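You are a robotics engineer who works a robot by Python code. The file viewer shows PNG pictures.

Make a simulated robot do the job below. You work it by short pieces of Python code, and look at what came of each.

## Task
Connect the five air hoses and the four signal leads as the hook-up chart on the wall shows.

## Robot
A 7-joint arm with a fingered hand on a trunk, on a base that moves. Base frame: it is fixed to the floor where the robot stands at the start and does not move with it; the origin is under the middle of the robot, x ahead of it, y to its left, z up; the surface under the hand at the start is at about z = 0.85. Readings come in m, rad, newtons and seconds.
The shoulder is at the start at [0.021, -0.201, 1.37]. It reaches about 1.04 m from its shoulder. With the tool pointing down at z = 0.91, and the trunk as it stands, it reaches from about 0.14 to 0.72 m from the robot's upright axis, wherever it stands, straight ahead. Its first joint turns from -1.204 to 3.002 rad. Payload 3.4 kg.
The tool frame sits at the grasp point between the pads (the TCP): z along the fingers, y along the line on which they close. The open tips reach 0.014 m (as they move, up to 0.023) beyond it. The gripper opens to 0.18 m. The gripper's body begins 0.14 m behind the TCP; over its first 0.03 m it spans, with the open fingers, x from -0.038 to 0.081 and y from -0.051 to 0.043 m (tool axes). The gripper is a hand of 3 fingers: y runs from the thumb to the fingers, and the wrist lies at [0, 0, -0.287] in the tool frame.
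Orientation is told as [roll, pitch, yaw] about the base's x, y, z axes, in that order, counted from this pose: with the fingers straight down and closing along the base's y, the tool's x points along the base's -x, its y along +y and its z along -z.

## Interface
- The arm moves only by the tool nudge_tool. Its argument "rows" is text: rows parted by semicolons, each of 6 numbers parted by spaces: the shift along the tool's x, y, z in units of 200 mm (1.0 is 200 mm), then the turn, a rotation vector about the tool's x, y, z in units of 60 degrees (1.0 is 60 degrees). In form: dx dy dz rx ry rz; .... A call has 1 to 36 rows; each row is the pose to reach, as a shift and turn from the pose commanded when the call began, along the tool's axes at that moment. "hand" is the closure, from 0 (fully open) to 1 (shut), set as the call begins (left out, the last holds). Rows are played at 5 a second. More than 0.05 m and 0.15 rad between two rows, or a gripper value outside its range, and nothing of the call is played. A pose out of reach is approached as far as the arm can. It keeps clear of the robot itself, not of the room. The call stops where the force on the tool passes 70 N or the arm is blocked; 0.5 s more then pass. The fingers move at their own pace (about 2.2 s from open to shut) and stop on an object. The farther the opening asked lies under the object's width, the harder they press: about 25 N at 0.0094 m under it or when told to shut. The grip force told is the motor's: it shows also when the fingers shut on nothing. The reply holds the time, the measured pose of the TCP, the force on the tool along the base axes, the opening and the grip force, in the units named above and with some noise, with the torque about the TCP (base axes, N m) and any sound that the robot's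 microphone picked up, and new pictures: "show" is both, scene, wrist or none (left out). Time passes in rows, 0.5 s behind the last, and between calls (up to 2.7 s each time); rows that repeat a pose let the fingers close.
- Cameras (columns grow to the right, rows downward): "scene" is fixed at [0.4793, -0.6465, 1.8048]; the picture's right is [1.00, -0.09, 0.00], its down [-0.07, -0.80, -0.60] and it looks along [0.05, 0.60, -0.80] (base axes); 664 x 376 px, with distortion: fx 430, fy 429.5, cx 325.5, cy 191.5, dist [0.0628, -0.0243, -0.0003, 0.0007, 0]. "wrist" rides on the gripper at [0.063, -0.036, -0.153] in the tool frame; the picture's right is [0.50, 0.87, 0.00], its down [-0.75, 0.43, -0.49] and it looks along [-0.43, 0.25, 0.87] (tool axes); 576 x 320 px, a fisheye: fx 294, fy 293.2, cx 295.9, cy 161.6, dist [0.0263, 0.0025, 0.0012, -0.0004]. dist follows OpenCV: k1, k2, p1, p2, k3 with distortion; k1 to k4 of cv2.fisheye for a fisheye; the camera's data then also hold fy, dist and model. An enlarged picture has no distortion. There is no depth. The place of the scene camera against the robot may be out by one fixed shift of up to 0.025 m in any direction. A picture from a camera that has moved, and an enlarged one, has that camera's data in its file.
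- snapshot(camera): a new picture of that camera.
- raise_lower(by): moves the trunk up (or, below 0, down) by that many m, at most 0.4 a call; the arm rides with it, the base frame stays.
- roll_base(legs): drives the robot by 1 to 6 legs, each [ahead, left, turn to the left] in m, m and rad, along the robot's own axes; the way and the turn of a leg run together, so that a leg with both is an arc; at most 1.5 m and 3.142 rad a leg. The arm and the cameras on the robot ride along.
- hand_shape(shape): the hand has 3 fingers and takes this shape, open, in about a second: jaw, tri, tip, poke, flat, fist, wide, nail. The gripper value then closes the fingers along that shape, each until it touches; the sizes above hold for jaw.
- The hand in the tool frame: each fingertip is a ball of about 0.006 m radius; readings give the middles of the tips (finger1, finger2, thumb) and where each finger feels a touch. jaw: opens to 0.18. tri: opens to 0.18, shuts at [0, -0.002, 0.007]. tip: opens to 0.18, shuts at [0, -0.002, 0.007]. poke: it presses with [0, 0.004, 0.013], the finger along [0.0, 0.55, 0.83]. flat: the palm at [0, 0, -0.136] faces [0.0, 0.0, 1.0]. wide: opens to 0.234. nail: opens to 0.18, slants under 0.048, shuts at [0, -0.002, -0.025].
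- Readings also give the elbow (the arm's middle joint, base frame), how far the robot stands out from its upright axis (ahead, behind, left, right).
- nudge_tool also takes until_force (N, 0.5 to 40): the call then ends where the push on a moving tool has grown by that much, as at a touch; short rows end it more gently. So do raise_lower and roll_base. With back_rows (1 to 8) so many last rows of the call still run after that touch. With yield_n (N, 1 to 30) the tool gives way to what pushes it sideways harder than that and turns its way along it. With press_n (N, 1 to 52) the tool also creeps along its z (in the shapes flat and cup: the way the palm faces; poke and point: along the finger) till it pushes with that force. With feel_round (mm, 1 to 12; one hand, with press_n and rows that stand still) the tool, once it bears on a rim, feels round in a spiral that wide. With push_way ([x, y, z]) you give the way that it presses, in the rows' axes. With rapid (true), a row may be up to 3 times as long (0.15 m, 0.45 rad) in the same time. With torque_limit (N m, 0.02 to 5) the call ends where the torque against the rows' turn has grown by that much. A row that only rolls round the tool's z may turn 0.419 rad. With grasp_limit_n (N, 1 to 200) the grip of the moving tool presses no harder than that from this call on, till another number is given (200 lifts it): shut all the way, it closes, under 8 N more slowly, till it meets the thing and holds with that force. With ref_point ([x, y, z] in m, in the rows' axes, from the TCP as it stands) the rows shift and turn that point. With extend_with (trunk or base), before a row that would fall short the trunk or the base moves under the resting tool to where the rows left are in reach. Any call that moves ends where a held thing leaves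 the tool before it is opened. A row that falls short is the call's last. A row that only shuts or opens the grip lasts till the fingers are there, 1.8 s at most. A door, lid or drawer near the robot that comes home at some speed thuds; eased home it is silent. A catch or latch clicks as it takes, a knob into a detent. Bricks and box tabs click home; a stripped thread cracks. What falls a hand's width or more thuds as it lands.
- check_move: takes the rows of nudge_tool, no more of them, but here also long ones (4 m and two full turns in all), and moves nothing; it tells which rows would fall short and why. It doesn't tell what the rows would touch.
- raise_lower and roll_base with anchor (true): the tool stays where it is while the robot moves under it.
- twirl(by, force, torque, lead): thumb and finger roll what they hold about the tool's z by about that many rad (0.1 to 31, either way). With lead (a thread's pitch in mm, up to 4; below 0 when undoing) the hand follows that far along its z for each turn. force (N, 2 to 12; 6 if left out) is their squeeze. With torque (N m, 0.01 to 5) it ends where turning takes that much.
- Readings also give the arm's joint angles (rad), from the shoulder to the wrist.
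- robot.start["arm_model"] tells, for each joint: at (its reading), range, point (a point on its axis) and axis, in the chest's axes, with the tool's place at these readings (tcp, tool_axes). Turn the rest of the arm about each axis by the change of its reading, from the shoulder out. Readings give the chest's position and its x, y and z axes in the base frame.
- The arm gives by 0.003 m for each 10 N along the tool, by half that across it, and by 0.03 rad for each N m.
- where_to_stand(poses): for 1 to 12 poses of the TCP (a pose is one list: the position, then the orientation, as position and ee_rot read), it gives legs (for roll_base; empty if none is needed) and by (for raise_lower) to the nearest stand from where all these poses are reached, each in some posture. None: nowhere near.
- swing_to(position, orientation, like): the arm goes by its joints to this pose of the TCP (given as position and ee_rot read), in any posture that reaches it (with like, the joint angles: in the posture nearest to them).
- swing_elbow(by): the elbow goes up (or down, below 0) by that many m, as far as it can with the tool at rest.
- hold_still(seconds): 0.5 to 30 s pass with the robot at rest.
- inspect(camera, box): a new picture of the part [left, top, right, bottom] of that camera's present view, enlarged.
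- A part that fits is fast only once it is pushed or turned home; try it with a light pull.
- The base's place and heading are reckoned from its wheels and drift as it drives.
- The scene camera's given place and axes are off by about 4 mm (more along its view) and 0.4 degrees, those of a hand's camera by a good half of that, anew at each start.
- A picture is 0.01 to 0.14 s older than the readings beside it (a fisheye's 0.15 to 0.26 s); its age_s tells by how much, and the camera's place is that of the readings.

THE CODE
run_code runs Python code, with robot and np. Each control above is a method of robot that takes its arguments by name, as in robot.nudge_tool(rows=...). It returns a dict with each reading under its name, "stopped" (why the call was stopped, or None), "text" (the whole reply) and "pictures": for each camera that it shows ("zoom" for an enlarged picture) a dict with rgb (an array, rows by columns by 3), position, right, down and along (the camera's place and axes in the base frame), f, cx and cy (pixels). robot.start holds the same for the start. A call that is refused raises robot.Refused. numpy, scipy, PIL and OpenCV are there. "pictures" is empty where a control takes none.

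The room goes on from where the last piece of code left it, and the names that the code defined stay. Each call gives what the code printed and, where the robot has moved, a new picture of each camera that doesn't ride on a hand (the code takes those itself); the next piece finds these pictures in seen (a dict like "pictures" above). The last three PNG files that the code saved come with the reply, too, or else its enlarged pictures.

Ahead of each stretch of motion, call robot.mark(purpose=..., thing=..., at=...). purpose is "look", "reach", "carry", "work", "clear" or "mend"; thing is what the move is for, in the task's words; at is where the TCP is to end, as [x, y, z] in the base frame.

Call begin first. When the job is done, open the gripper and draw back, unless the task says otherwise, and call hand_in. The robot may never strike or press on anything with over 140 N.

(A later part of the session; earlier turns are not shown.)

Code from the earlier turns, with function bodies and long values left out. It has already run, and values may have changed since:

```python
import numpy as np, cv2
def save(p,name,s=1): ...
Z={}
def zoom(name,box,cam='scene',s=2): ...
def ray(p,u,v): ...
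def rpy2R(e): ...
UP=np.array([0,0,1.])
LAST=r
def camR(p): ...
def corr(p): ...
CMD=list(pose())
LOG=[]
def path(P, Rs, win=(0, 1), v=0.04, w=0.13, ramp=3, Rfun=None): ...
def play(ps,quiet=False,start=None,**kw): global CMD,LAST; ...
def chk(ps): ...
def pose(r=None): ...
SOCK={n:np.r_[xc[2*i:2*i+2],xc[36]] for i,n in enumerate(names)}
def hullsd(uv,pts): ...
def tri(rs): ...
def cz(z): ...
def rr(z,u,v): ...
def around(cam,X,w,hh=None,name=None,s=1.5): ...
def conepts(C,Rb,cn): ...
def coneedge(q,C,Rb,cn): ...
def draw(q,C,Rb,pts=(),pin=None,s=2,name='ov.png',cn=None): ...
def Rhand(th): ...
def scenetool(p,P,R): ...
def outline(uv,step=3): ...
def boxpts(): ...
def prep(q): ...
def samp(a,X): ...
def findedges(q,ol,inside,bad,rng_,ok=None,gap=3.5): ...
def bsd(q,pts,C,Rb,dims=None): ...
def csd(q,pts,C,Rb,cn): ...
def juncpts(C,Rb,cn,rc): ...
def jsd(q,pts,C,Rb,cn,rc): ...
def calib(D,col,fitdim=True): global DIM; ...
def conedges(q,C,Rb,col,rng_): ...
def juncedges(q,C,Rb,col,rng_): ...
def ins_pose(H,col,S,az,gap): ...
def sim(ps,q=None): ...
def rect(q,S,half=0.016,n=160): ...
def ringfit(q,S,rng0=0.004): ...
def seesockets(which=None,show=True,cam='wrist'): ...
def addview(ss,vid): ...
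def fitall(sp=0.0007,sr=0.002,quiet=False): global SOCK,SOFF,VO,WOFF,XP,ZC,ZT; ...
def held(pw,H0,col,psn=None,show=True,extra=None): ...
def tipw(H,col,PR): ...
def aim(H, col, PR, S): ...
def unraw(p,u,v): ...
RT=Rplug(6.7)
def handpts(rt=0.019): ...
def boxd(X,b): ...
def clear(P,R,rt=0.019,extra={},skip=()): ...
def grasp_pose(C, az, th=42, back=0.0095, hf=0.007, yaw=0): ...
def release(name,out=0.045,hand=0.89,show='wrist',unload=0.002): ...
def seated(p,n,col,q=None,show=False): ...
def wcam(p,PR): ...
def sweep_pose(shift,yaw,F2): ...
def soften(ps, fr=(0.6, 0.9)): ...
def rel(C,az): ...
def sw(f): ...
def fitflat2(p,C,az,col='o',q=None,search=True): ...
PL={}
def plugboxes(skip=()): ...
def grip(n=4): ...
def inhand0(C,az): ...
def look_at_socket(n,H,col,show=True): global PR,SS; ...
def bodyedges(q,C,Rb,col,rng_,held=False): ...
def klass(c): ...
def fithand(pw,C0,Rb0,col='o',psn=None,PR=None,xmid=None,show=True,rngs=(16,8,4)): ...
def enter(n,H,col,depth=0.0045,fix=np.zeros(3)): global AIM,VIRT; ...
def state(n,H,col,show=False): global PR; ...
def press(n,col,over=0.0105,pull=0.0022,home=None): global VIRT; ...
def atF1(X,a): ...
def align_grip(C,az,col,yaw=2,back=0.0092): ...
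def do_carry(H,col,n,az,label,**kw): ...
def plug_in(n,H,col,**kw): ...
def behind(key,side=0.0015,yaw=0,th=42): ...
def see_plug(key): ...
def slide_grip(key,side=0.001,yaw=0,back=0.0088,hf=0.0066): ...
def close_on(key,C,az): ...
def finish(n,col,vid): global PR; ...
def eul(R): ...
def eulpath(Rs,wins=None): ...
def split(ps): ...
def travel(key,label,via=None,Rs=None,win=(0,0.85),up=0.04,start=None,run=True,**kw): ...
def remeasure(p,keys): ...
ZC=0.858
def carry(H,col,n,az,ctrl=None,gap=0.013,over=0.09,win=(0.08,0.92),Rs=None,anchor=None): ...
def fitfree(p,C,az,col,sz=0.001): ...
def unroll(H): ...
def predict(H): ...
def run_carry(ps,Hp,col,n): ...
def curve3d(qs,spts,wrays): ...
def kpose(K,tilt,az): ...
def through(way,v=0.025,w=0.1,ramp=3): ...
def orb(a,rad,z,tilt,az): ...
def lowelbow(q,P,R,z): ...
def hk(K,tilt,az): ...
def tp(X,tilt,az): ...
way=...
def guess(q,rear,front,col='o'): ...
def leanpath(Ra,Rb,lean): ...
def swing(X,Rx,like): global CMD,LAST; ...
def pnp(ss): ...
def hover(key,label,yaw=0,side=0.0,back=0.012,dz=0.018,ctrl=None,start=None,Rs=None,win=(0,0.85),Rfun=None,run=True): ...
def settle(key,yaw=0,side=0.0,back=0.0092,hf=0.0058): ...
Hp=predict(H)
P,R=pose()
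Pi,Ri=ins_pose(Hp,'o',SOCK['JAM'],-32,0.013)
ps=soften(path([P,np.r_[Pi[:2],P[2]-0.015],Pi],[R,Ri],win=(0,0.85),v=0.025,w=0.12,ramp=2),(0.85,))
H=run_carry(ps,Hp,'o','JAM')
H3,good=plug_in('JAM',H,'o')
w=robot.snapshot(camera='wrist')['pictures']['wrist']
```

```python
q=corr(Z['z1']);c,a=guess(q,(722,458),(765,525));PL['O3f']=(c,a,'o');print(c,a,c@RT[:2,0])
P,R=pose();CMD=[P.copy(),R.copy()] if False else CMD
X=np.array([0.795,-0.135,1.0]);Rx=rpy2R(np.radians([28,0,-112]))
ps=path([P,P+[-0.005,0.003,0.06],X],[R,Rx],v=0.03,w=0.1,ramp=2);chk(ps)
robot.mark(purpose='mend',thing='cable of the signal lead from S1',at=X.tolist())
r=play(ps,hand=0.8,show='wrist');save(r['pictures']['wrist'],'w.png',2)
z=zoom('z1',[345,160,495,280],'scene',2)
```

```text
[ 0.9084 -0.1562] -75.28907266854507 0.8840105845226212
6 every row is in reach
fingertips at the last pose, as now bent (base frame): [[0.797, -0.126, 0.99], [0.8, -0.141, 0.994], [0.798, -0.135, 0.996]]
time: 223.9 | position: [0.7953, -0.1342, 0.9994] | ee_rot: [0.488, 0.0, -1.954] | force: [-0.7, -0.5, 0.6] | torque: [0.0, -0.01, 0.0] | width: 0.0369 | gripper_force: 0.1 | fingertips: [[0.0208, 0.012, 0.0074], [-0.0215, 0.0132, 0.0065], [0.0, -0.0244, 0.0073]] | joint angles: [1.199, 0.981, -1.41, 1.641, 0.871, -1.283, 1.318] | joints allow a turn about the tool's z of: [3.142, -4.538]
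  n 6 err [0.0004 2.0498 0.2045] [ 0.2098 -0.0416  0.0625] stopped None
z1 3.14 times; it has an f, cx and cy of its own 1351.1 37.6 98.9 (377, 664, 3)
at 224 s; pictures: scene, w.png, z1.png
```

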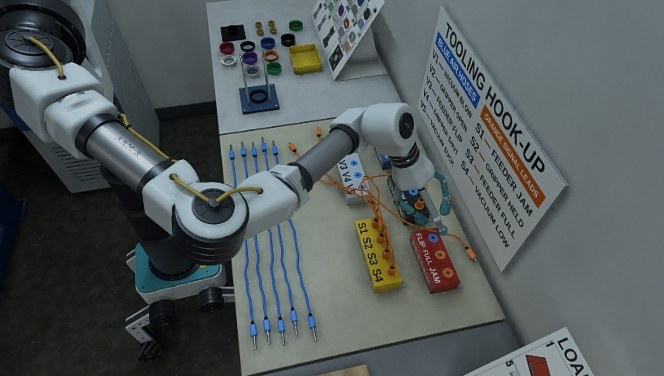

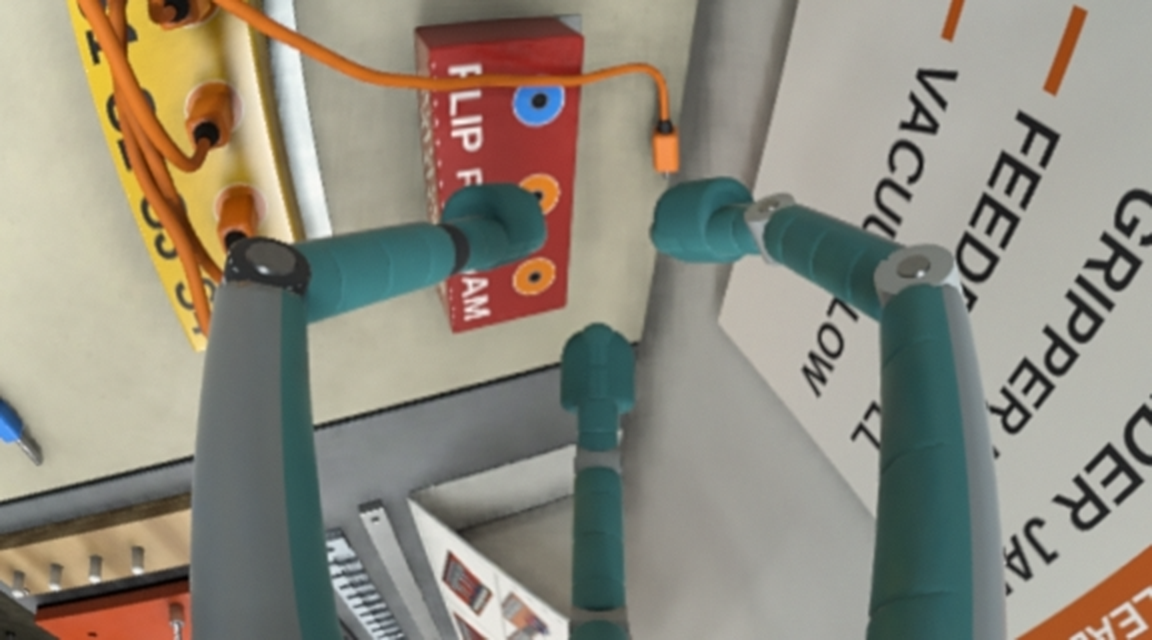

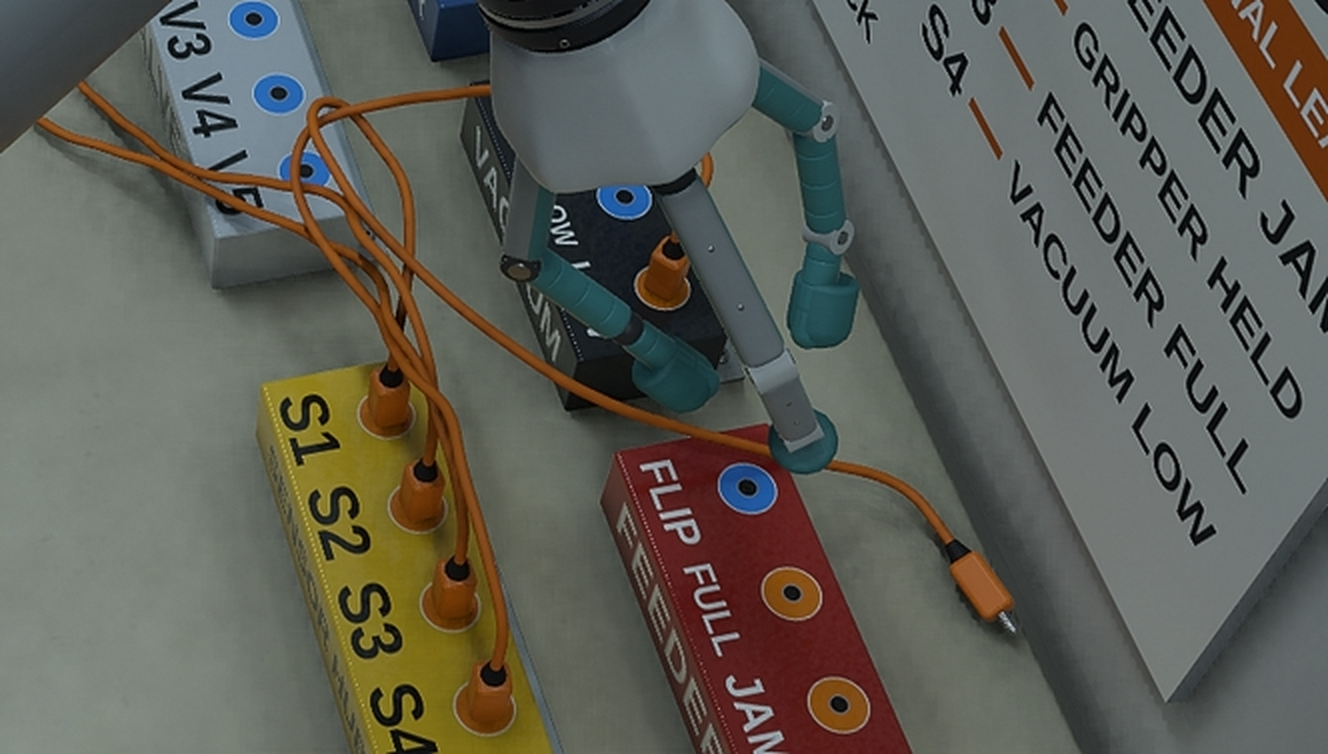

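```python
wr=corr(LAST['pictures']['wrist']);qs=corr(Z['z1'])
def wray(wr,u,v,s=2):
    d=unraw(wr,(u+.5)/s-.5,(v+.5)/s-.5);return wr['position'],camR(wr)@d
sp=[(312,130),(330,170),(370,225),(420,272),(480,322),(540,366),(600,399),(660,423),(720,440),(770,451),(840,467),(880,476),(912,494),(948,540)]
sp=[((u+.5)/2-.5,(v+.5)/2-.5) for u,v in sp]
wp=[(225,2),(260,23),(300,44),(340,65),(380,79),(420,83),(470,83),(520,81),(570,79),(610,73),(645,67),(662,85),(665,118)]
for x,o in zip(wp,curve3d(qs,sp,[wray(wr,*x) for x in wp])): print(x,o)
```

```text
(225, 2) [([0.699, -0.064, 0.958], np.float64(0.0))]
(260, 23) [([0.707, -0.071, 0.953], np.float64(0.1))]
(300, 44) [([0.718, -0.079, 0.948], np.float64(0.0))]
(340, 65) [([0.729, -0.087, 0.943], np.float64(0.1))]
(380, 79) [([0.742, -0.094, 0.938], np.float64(0.0))]
(420, 83) [([0.756, -0.098, 0.929], np.float64(0.1))]
(470, 83) [([0.776, -0.102, 0.918], np.float64(0.1))]
(520, 81) [([0.799, -0.105, 0.907], np.float64(0.0))]
(570, 79) [([0.825, -0.107, 0.896], np.float64(0.1))]
(610, 73) [([0.85, -0.107, 0.882], np.float64(0.1))]
(645, 67) [([0.877, -0.107, 0.868], np.float64(0.0))]
(662, 85) [([0.899, -0.121, 0.853], np.float64(0.0))]
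(665, 118) []
at 224 s; pictures: none, as the robot has not moved
```

```python
P,R=pose();X=np.array([0.778,-0.097,0.9105]);Rx=rpy2R(np.radians([10,0,-132]))
ps=soften(path([P,X+[0,0,0.06],X],[R,Rx],win=(0,0.7),v=0.02,w=0.1,ramp=2),(0.8,));chk(ps);print([clear(*x,0.0245) for x in ps])
robot.mark(purpose='mend',thing='cable of the signal lead from S1',at=X.tolist())
r=play(ps,show='wrist');save(r['pictures']['wrist'],'w.png',2)
around('scene',X+UP*0.02,100,name='h1',s=2)
```

```text
9 every row is in reach
fingertips at the last pose, as now bent (base frame): [[0.801, -0.091, 0.905], [0.774, -0.122, 0.905], [0.761, -0.083, 0.898]]
[(np.float64(71.4), 'plug S2'), (np.float64(66.8), 'plug S2'), (np.float64(63.4), 'F'), (np.float64(56.7), 'F'), (np.float64(48.3), 'F'), (np.float64(33.3), 'F'), (np.float64(16.9), 'F'), (np.float64(9.1), 'F'), (np.float64(7.1), 'F')]
time: 226.1 | position: [0.7771, -0.0988, 0.9089] | ee_rot: [0.174, -0.005, -2.305] | force: [-0.7, 1.5, 0.1] | torque: [-0.01, -0.01, 0.0] | width: 0.0369 | gripper_force: 0.2 | fingertips: [[0.0208, 0.012, 0.0074], [-0.0215, 0.0132, 0.0065], [0.0, -0.0244, 0.0073]] | joint angles: [1.166, 0.745, -1.372, 1.267, 1.127, -1.386, 1.454] | joints allow a turn about the tool's z of: [1.571, -4.538]
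  n 9 err [-1.0099 -1.5071  0.6538] [-0.2395  0.1205 -0.144 ] stopped None
at 226 s; pictures: scene, w.png, h1.png
```

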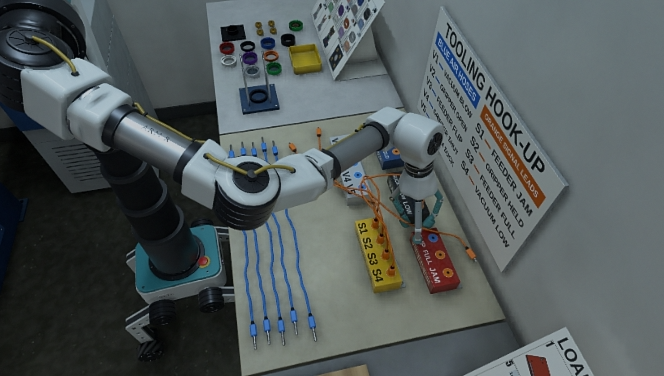

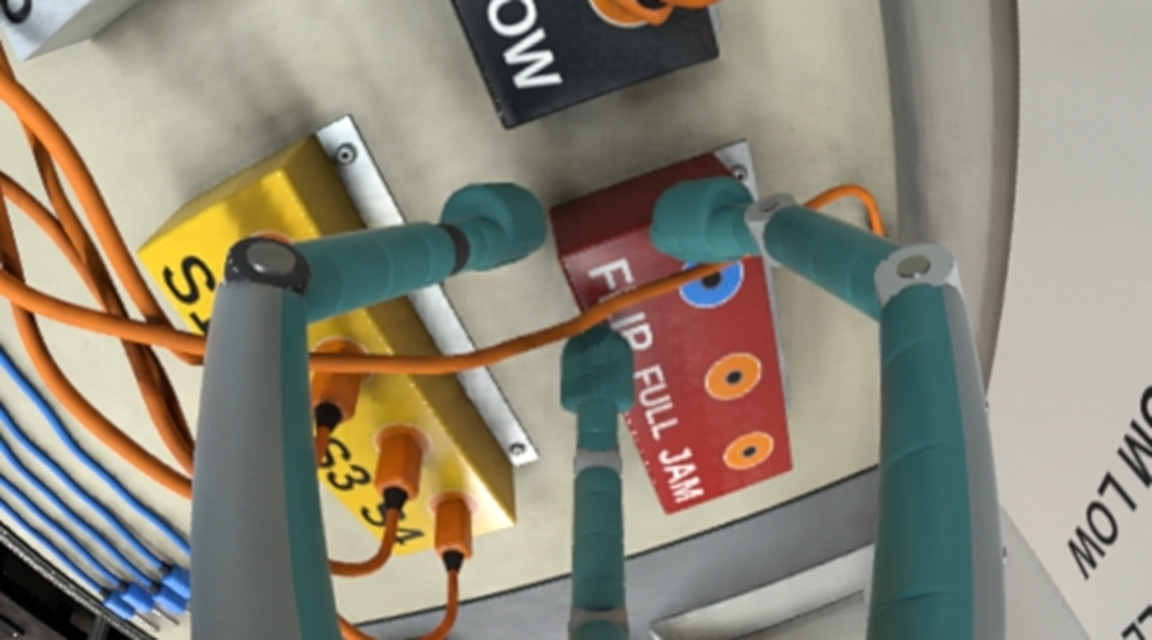

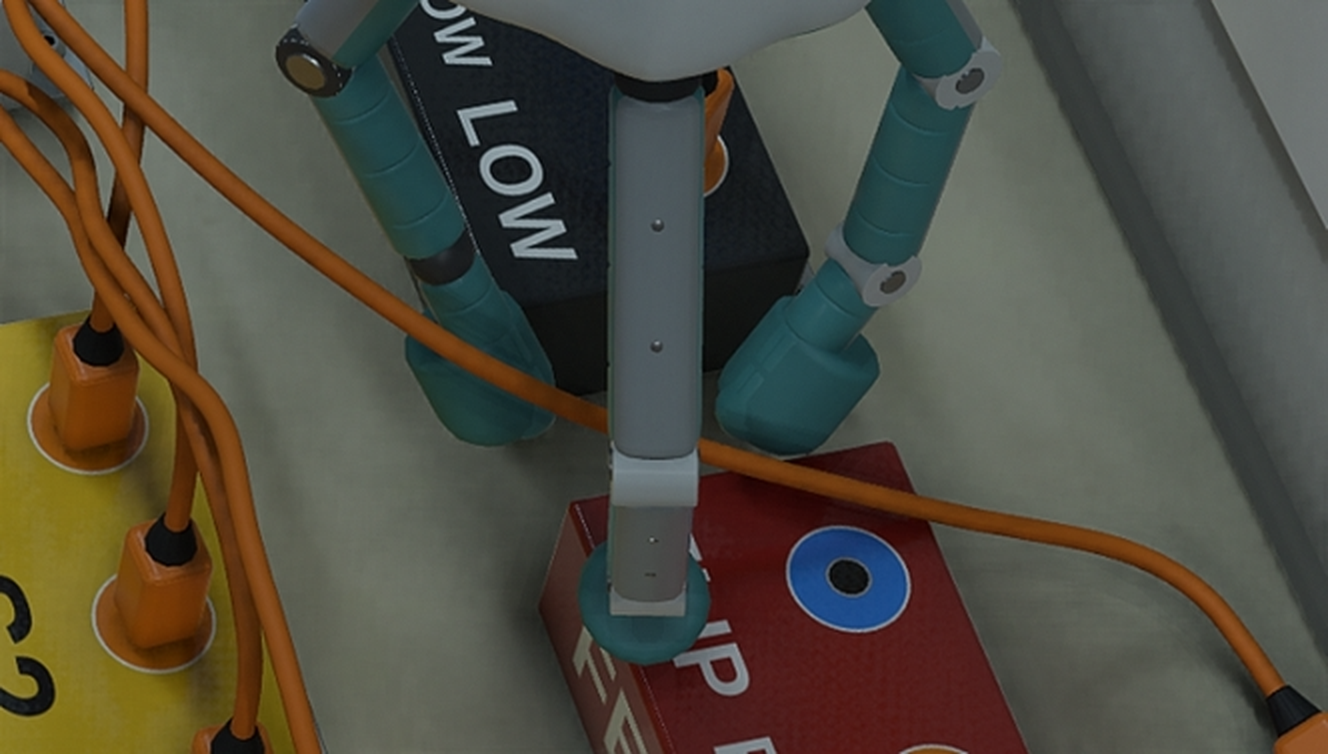

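```python
P,R=pose();X=np.array([0.84,-0.135,1.06]);Rx=rpy2R(np.radians([20,0,-130]))
ps=[(P,R)]*3+path([P,P+[0.01,0,0.05],X+[0,0.005,-0.05],X],[R,Rx],v=0.018,w=0.1,ramp=3);chk(ps)
robot.mark(purpose='mend',thing='cable of the signal lead from S1',at=X.tolist())
r=play(ps,hand=0.976,show='wrist');save(r['pictures']['wrist'],'w.png',2)
z=zoom('z1',[345,160,495,280],'scene',2)
```

```text
15 every row is in reach
fingertips at the last pose, as now bent (base frame): [[0.864, -0.127, 1.056], [0.838, -0.159, 1.056], [0.825, -0.121, 1.044]]
time: 230.2 | position: [0.8394, -0.1355, 1.0585] | ee_rot: [0.347, 0.002, -2.267] | force: [0.1, 1.2, -0.6] | torque: [0.04, 0.03, 0.02] | width: 0.0043 | gripper_force: 0.1 | fingertips: [[0.007, 0.004, 0.0065], [-0.0076, 0.004, 0.0077], [-0.0002, -0.0085, 0.0075]] | joint angles: [1.368, 0.75, -1.358, 1.243, 1.061, -1.51, 1.349] | joints allow a turn about the tool's z of: [1.745, -4.363]
  n 15 err [ 0.363  -0.1959 -1.3334] [0.0868 0.0723 0.1685] stopped None
z1 3.14 times; it has an f, cx and cy of its own 1351.1 37.6 98.9 (377, 664, 3)
at 231 s; pictures: scene, w.png, z1.png
```

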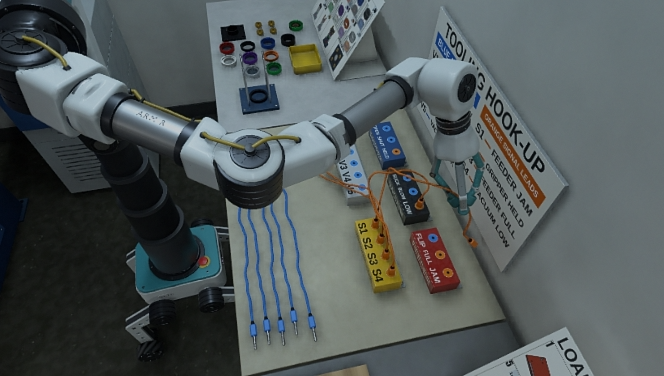

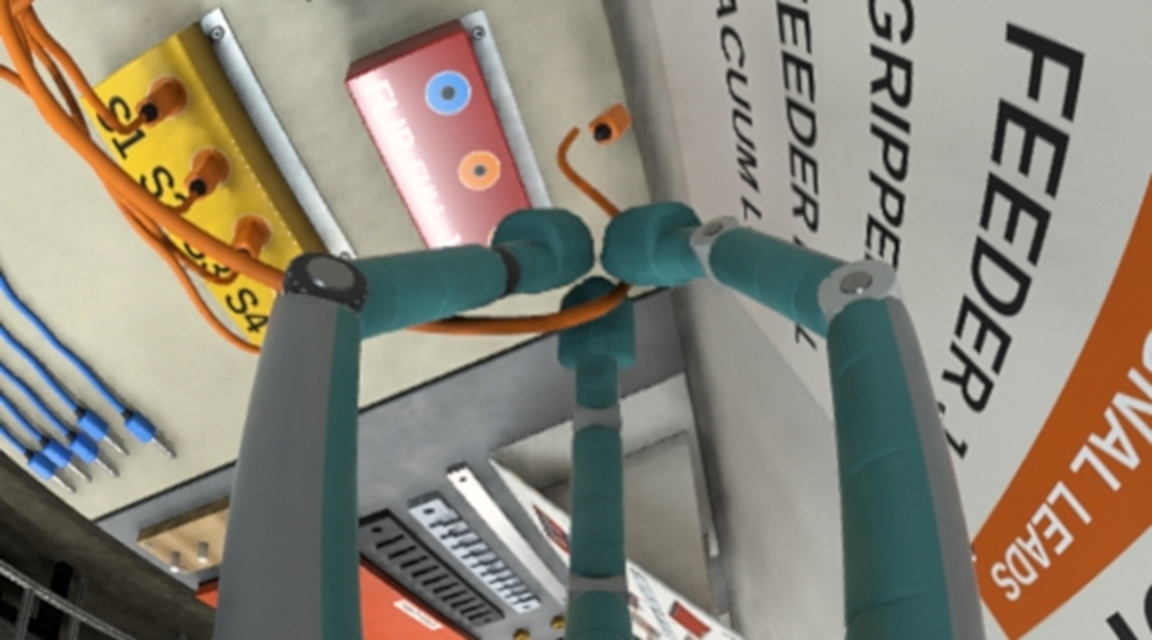

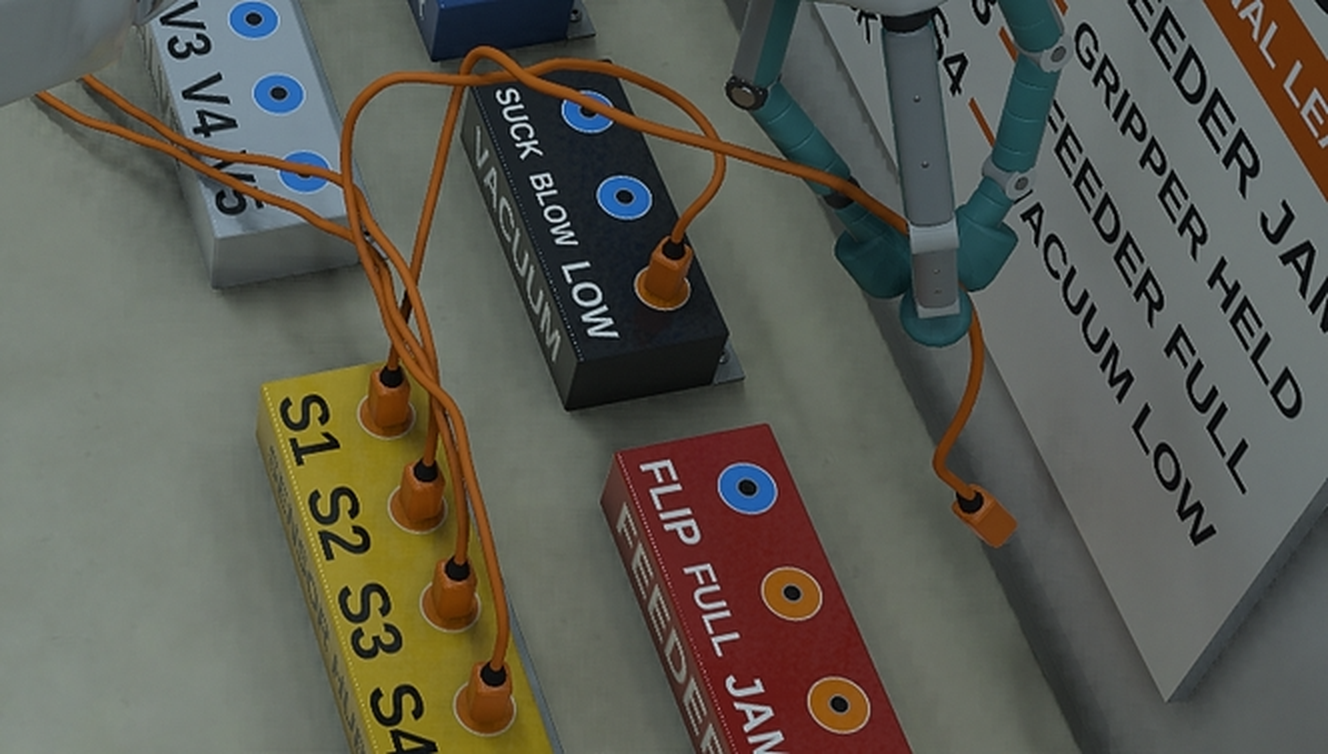

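```python
wr=corr(LAST['pictures']['wrist']);print(tri([wray(wr,610,124),rr('z1',985,516)]))
P,R=pose()
way=[(P,R),tp([0.80,-0.185,1.112],16,-42),tp([0.715,-0.235,1.128],12,-45),tp([0.61,-0.25,1.11],8,-45),tp([0.535,-0.24,1.065],5,-45)]
ps=through(way,v=0.02,w=0.09);print(np.c_[sim(ps),[x[0] for x in ps]][::3].round(2));chk(ps)
robot.mark(purpose='mend',thing='signal lead from S1',at=ps[-1][0].round(4).tolist())
r=play(ps,show='wrist');save(r['pictures']['wrist'],'w.png',2)
z=zoom('z1',[290,160,450,345],'scene',2)
```

```text
Traceback (most recent call last):
  File "code137", line 2, in <module>
    wr=corr(LAST['pictures']['wrist']);print(tri([wray(wr,610,124),rr('z1',985,516)]))
                                                                   ~~^^^^^^^^^^^^^^
  File "code33", line 6, in rr
    def rr(z,u,v): q=cz(z);return q['position'],ray(q,(u+.5)/2-.5,(v+.5)/2-.5)
                     ~~^^^
  File "code33", line 5, in cz
    def cz(z): return adj(Z[z],SOFF if VID[z]=='s' else WOFF+vo[VID[z]])
                                       ~~~^^^
KeyError: 'z1'
at 231 s; pictures: none, as the robot has not moved
```

```python
def sray(z,u,v): q=corr(Z[z]);return q['position'],ray(q,(u+.5)/2-.5,(v+.5)/2-.5)
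wr=corr(LAST['pictures']['wrist']);print(tri([wray(wr,610,124),sray('z1',985,516)]))
P,R=pose()
way=[(P,R),tp([0.80,-0.185,1.112],16,-42),tp([0.715,-0.235,1.128],12,-45),tp([0.61,-0.25,1.11],8,-45),tp([0.535,-0.24,1.065],5,-45)]
ps=through(way,v=0.02,w=0.09);print(np.c_[sim(ps),[x[0] for x in ps]][::3].round(2));chk(ps)
robot.mark(purpose='mend',thing='signal lead from S1',at=ps[-1][0].round(4).tolist())
r=play(ps,show='wrist');save(r['pictures']['wrist'],'w.png',2)
z=zoom('z1',[290,160,450,345],'scene',2)
```

```text
(array([ 0.8933, -0.1534,  0.9114]), [np.float64(0.002228026089100519), np.float64(0.0022280260891004333)])
[[ 1.37  0.76 -1.35  1.23  1.07 -1.5   1.33  0.    0.42 -0.21  1.31  0.84 -0.14  1.06]
 [ 1.4   0.84 -1.32  1.29  1.14 -1.58  1.31  0.    0.41 -0.23  1.33  0.82 -0.17  1.1 ]
 [ 1.42  0.96 -1.28  1.4   1.2  -1.65  1.32  0.    0.38 -0.27  1.34  0.78 -0.2   1.12]
 [ 1.4   1.1  -1.25  1.56  1.27 -1.69  1.37  0.    0.34 -0.31  1.34  0.73 -0.23  1.13]
 [ 1.36  1.25 -1.23  1.73  1.35 -1.69  1.41  0.    0.3  -0.34  1.34  0.67 -0.25  1.13]
 [ 1.33  1.38 -1.23  1.9   1.41 -1.66  1.45  0.    0.25 -0.37  1.35  0.62 -0.25  1.11]
 [ 1.28  1.5  -1.26  2.05  1.45 -1.58  1.5   0.    0.21 -0.38  1.36  0.57 -0.25  1.09]
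 [ 1.24  1.56 -1.29  2.13  1.45 -1.52  1.53  0.    0.19 -0.39  1.36  0.54 -0.24  1.06]]
22 every row is in reach
fingertips at the last pose, as now bent (base frame): [[0.543, -0.237, 1.058], [0.532, -0.247, 1.058], [0.53, -0.233, 1.057]]
time: 237.3 | position: [0.5357, -0.2385, 1.0666] | ee_rot: [0.092, -0.003, -2.355] | force: [1.2, -0.2, -0.7] | torque: [-0.03, 0.03, -0.01] | width: 0.0041 | gripper_force: 0.1 | fingertips: [[0.007, 0.004, 0.0065], [-0.0075, 0.0044, 0.0079], [0.0004, -0.0089, 0.0069]] | joint angles: [1.223, 1.548, -1.262, 2.154, 1.443, -1.545, 1.567] | joints allow a turn about the tool's z of: [1.396, -4.538]
  n 22 err [-0.5672 -0.1972  1.4847] [-0.3213 -0.0218 -0.0081] stopped None
z1 2.05 times; it has an f, cx and cy of its own 880.4 241.5 64.4 (377, 664, 3)
at 238 s; pictures: scene, w.png, z1.png
```

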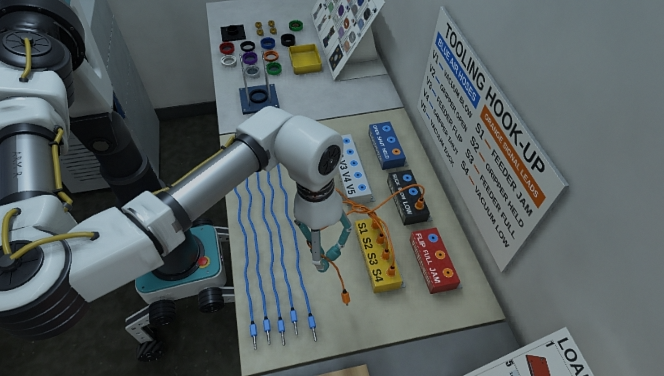

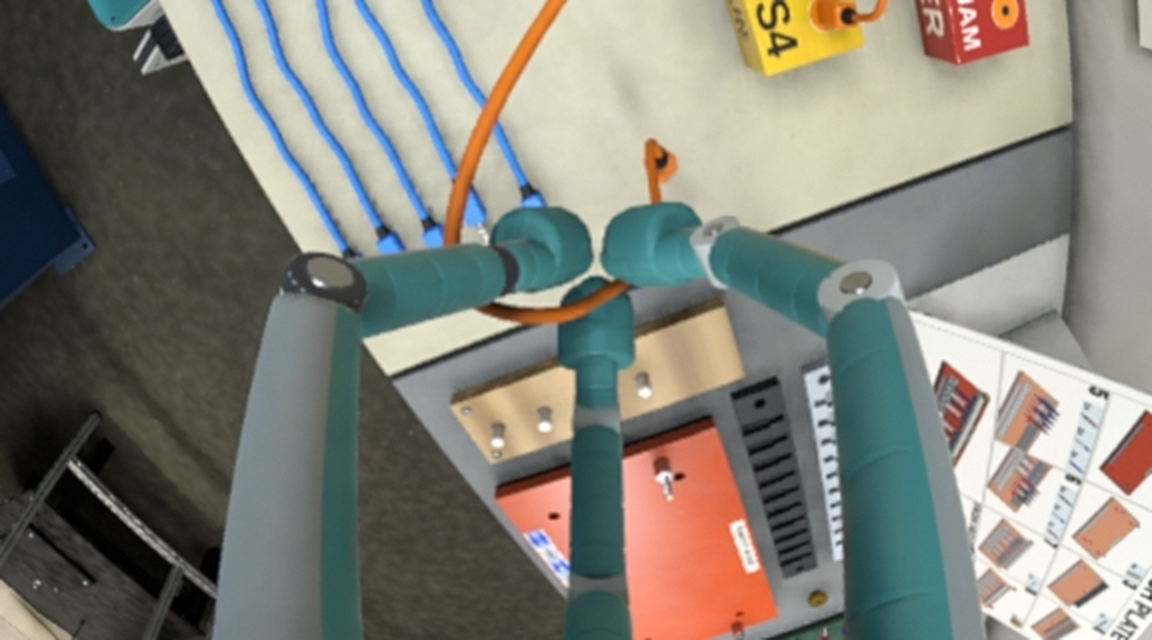

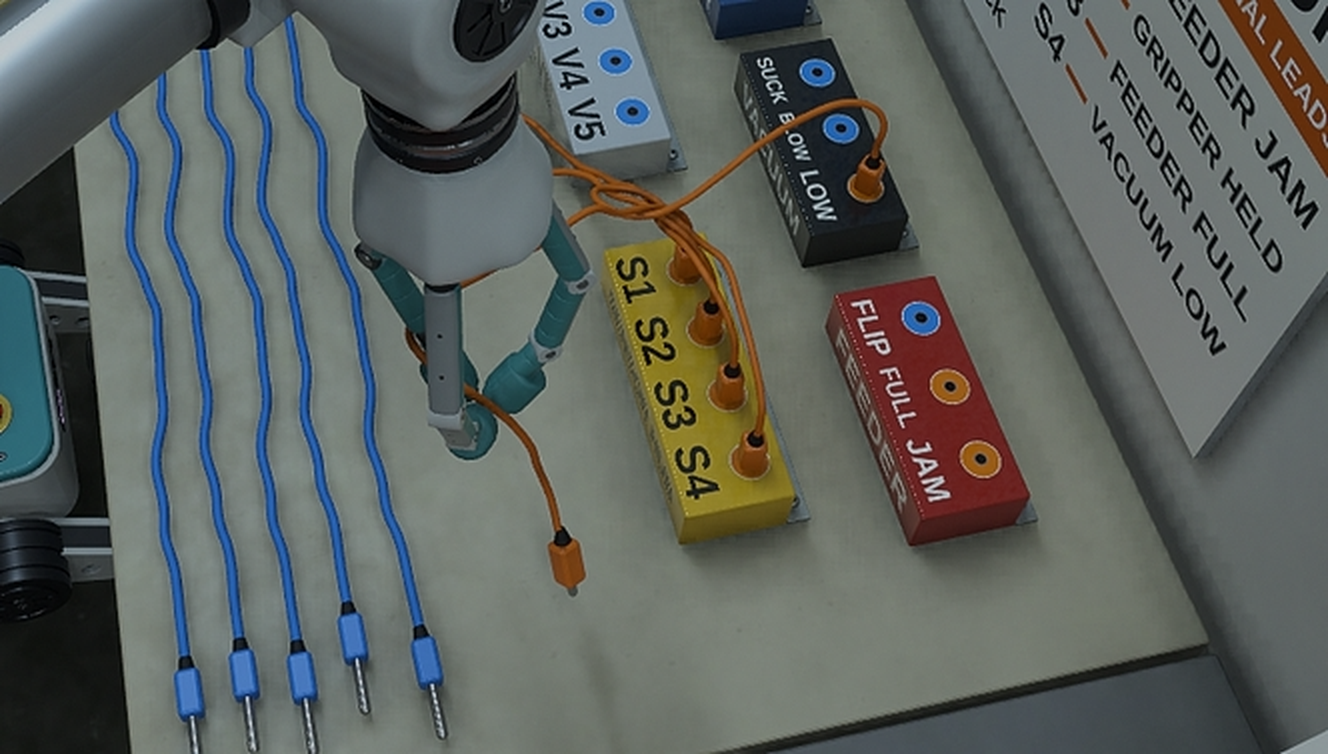

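```python
wr=corr(LAST['pictures']['wrist']);print(tri([wray(wr,661,165),sray('z1',566,563)]))
P,R=pose()
way=[(P,R),tp([0.525,-0.238,1.015],4,-45),tp([0.517,-0.215,0.975],2,-43),tp([0.512,-0.175,0.94],0,-38),tp([0.512,-0.14,0.915],0,-32)]
ps=through(way,v=0.015,w=0.09);chk(ps)
robot.mark(purpose='mend',thing='signal lead from S1',at=ps[-1][0].round(4).tolist())
r=play(ps,show='wrist');save(r['pictures']['wrist'],'w.png',2)
z=zoom('z1',[290,160,450,345],'scene',2)
```

```text
(array([ 0.5776, -0.2642,  0.9123]), [np.float64(0.0011523358039894989), np.float64(0.0011523358039893766)])
16 every row is in reach
fingertips at the last pose, as now bent (base frame): [[0.52, -0.134, 0.906], [0.512, -0.147, 0.905], [0.505, -0.133, 0.906]]
time: 242.3 | position: [0.5121, -0.1371, 0.9126] | ee_rot: [-0.005, 0.0, -2.127] | force: [-0.2, 0.2, -0.4] | torque: [-0.01, 0.01, -0.02] | width: 0.004 | gripper_force: 0.1 | fingertips: [[0.007, 0.004, 0.0065], [-0.0075, 0.0044, 0.0079], [0.0004, -0.0089, 0.0069]] | joint angles: [1.031, 1.354, -1.45, 2.149, 1.243, -1.299, 1.564] | joints allow a turn about the tool's z of: [1.396, -4.538]
  n 16 err [ 0.8615  1.29   -0.4813] [0.2317 0.1538 0.1141] stopped None
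z1 2.05 times; it has an f, cx and cy of its own 880.4 241.5 64.4 (377, 664, 3)
at 242 s; pictures: scene, w.png, z1.png
```

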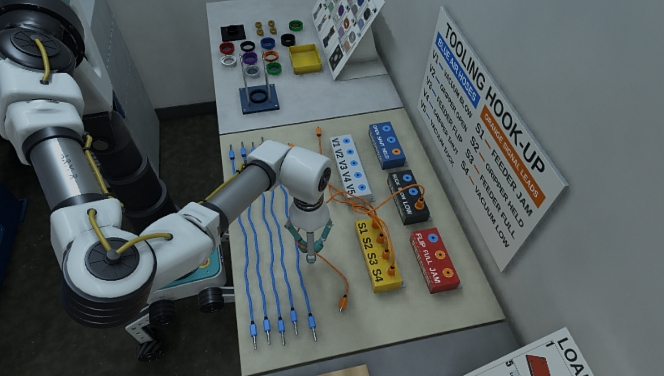

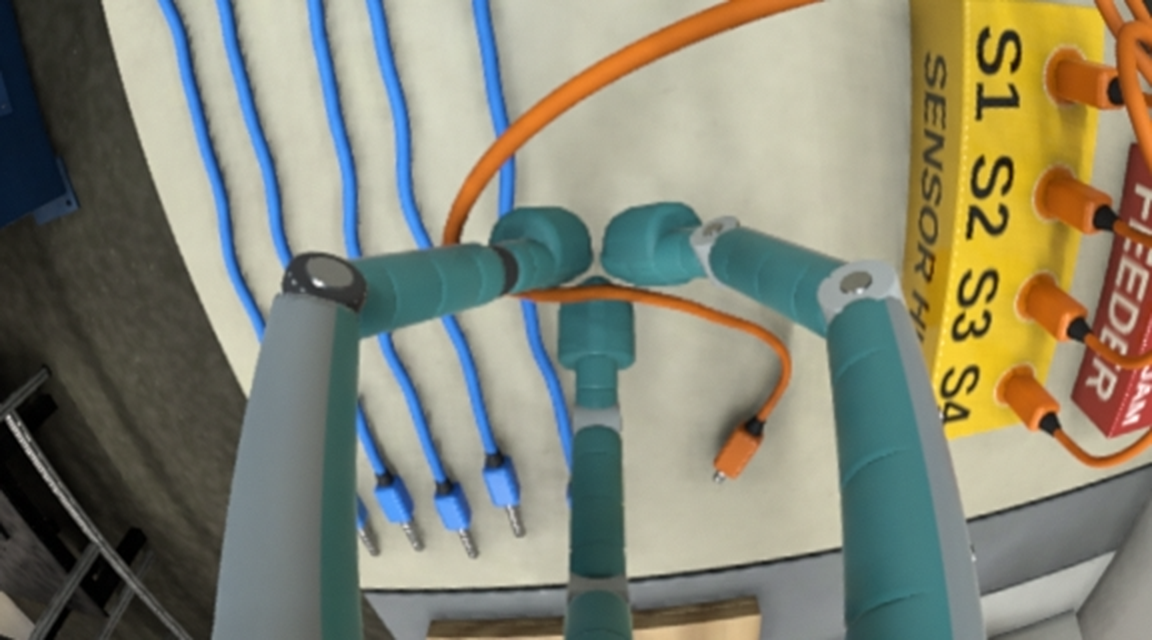

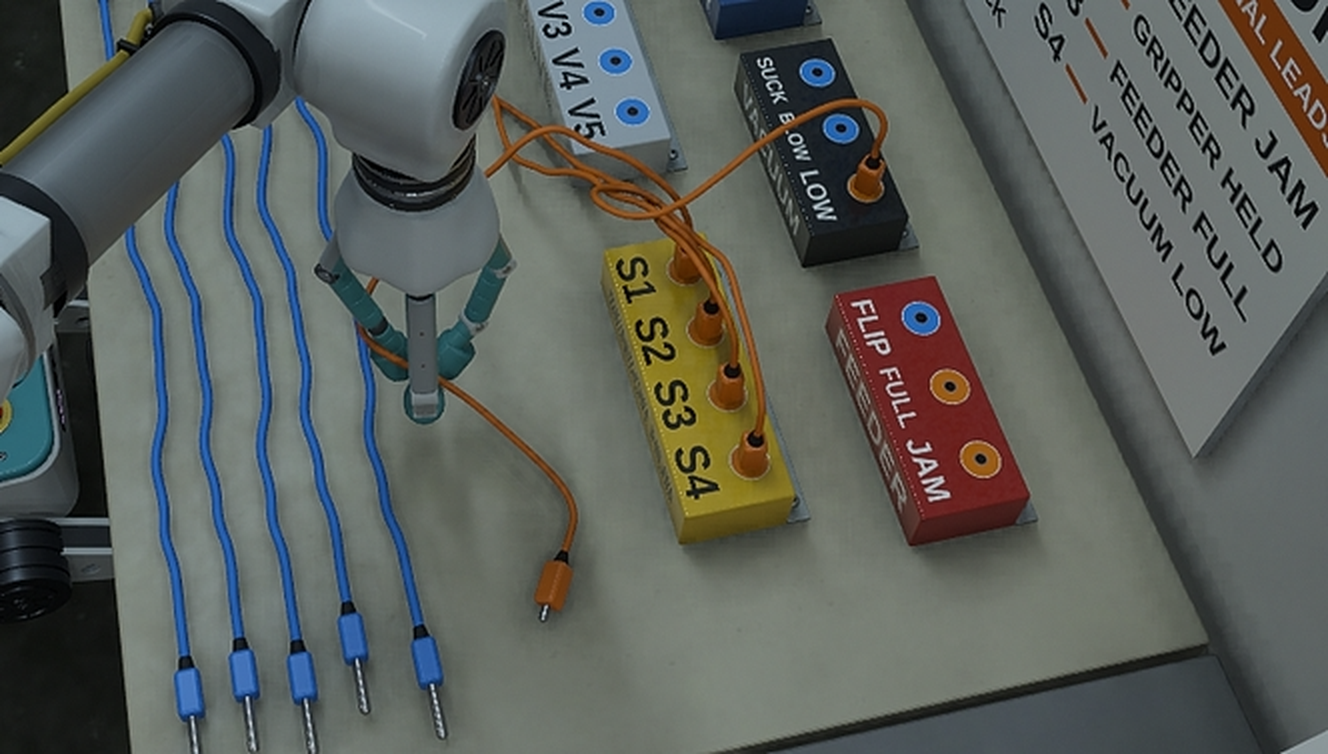

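```python
P,R=pose()
ps=path([P,[0.48,-0.155,0.903],[0.463,-0.16,0.893]],[R,rpy2R(np.radians([0,0,-116]))],v=0.012,w=0.09,ramp=2)
robot.mark(purpose='mend',thing='signal lead from S1',at=ps[-1][0].round(4).tolist())
r=play(ps,quiet=True);print(r['force'],r.get('heard'))
around('scene',[0.55,-0.22,ZC],130,name='h2',s=1.2)
P,R=pose();X=np.array([0.485,-0.16,0.985]);Rx=rpy2R(np.radians([-3,0,-95]))
ps=[(P,R)]+path([P,P+UP*0.06,X],[R,Rx],win=(0.35,1),v=0.025,w=0.12,ramp=3)
robot.mark(purpose='clear',thing='signal lead from S1',at=X.tolist())
r=play(ps,hand=0.84,show='wrist');save(r['pictures']['wrist'],'w.png',2)
z=zoom('z1',[290,160,450,345],'scene',2)
```

```text
[-0.6, 0.2, -0.7] None
time: 246.8 | position: [0.485, -0.1592, 0.9845] | ee_rot: [-0.05, 0.001, -1.662] | force: [-0.7, 0.0, 0.0] | torque: [0.0, 0.0, 0.02] | width: 0.0124 | gripper_force: 1.1 | fingertips: [[0.0069, 0.0043, 0.0061], [-0.0084, 0.0035, 0.0068], [0.0001, -0.0128, 0.0057]] | joint angles: [1.086, 1.468, -1.33, 2.246, 1.417, -1.438, 1.044] | joints allow a turn about the tool's z of: [1.92, -4.014]
  n 8 err [0.1008 2.1263 1.7294] [ 0.1671 -0.1373 -0.0682] stopped None
z1 2.05 times; it has an f, cx and cy of its own 880.4 241.5 64.4 (377, 664, 3)
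at 247 s; pictures: scene, h2.png, w.png, z1.png
```

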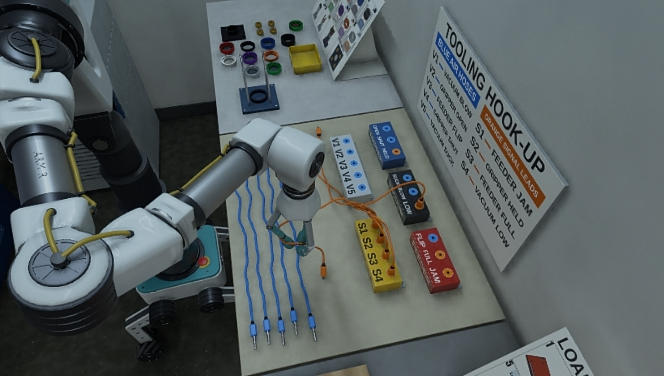

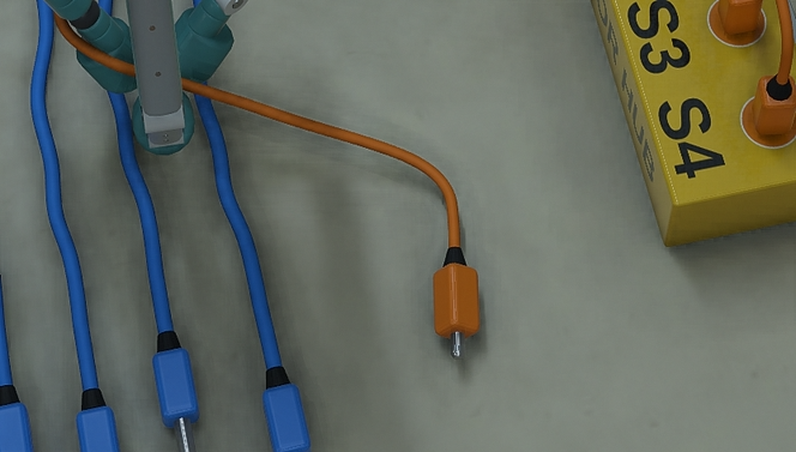

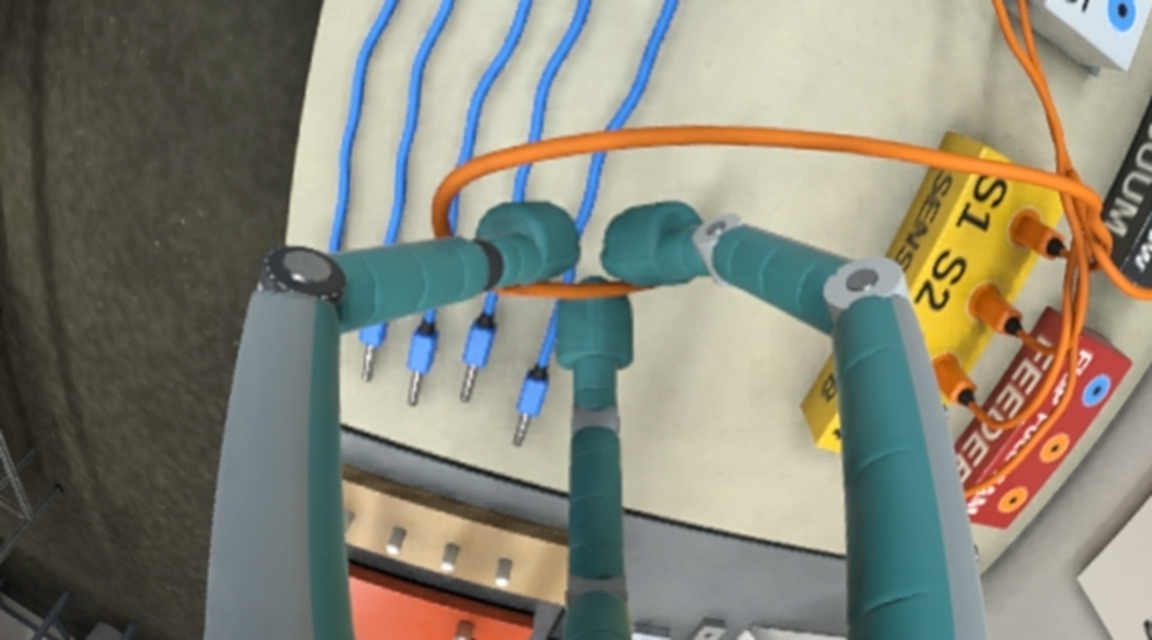

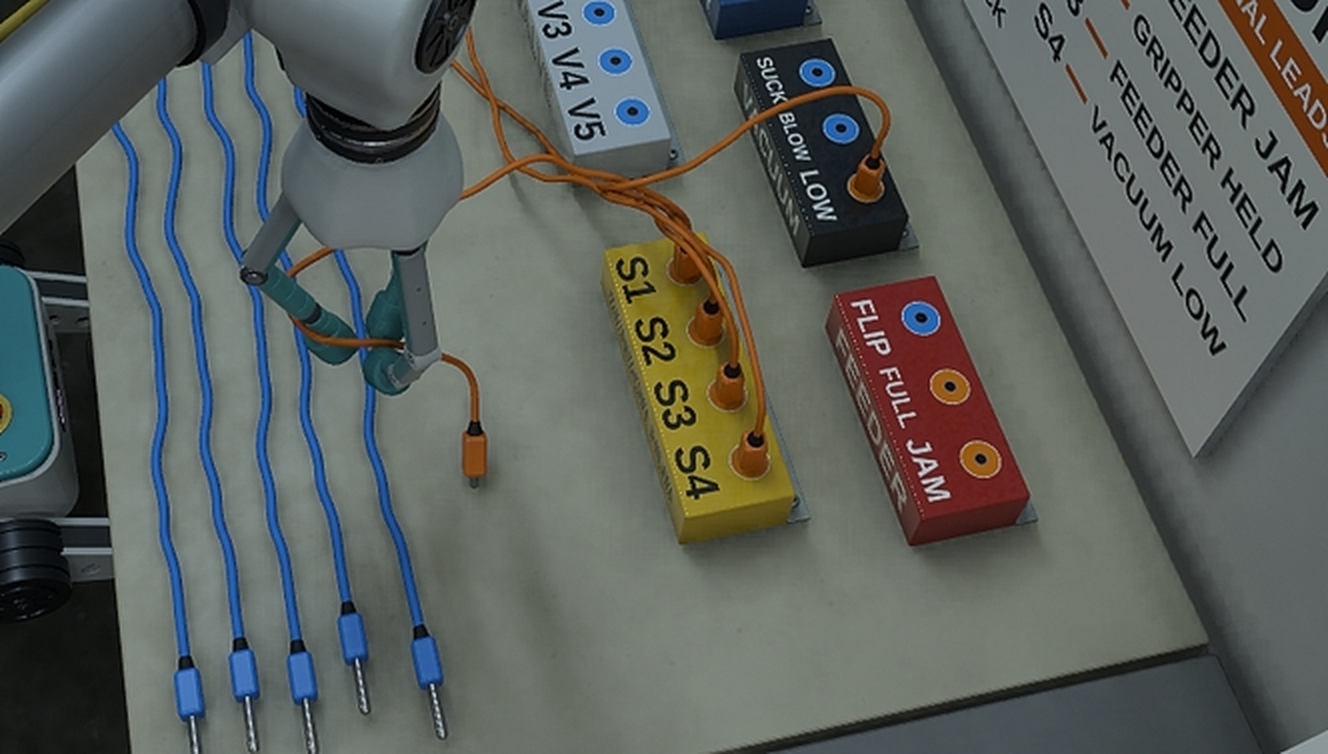

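```python
print(LAST['text']);print(LOG[-2]['text'])
z=zoom('g1',[205,60,365,200],'wrist',1.3)
around('scene',[0.50,-0.17,0.97],90,name='h2',s=1.6)
```

```text
time: 246.8
position: [0.485, -0.1592, 0.9845]
ee_rot: [-0.05, 0.001, -1.662]
force: [-0.7, 0.0, 0.0]
torque: [0.0, 0.0, 0.02]
width: 0.0124
gripper_force: 1.1
shape: jaw
fingertips: [[0.0069, 0.0043, 0.0061], [-0.0084, 0.0035, 0.0068], [0.0001, -0.0128, 0.0057]]
joint angles: [1.086, 1.468, -1.33, 2.246, 1.417, -1.438, 1.044]
elbow: [0.2165, -0.3835, 1.3371]
joints allow a turn about the tool's z of: [1.92, -4.014]
trunk travel left (down, up): [-0.472, 0.07]
robot x, y, heading: [0.0271, 0.1753, 0.174]
stands out: [0.458, 0.278, 0.265, 0.662]
chest position: [0.0352, 0.1666, 1.365]
chest axes: [[0.985, 0.1723, -0.0042], [-0.1722, 0.985, 0.0058], [0.0051, -0.005, 1.0]]
time: 244.2
position: [0.4615, -0.1616, 0.8938]
ee_rot: [0.001, -0.005, -2.026]
force: [-0.6, 0.2, -0.7]
torque: [-0.03, 0.02, 0.0]
width: 0.004
gripper_force: 0.1
shape: jaw
fingertips: [[0.007, 0.004, 0.0065], [-0.0075, 0.0044, 0.0079], [0.0004, -0.0089, 0.0069]]
joint angles: [0.944, 1.463, -1.496, 2.244, 1.148, -1.201, 1.491]
elbow: [0.2097, -0.3827, 1.3259]
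joints allow a turn about the tool's z of: [1.396, -4.363]
trunk travel left (down, up): [-0.472, 0.07]
robot x, y, heading: [0.0271, 0.1753, 0.174]
stands out: [0.428, 0.278, 0.265, 0.661]
chest position: [0.0351, 0.1666, 1.365]
chest axes: [[0.985, 0.1723, -0.0041], [-0.1723, 0.985, 0.0058], [0.005, -0.005, 1.0]]
g1 3.38 times; it has an f, cx and cy of its own 994.0 328.9 404.8 (576, 576, 3)
at 247 s; pictures: g1.png, h2.png
```

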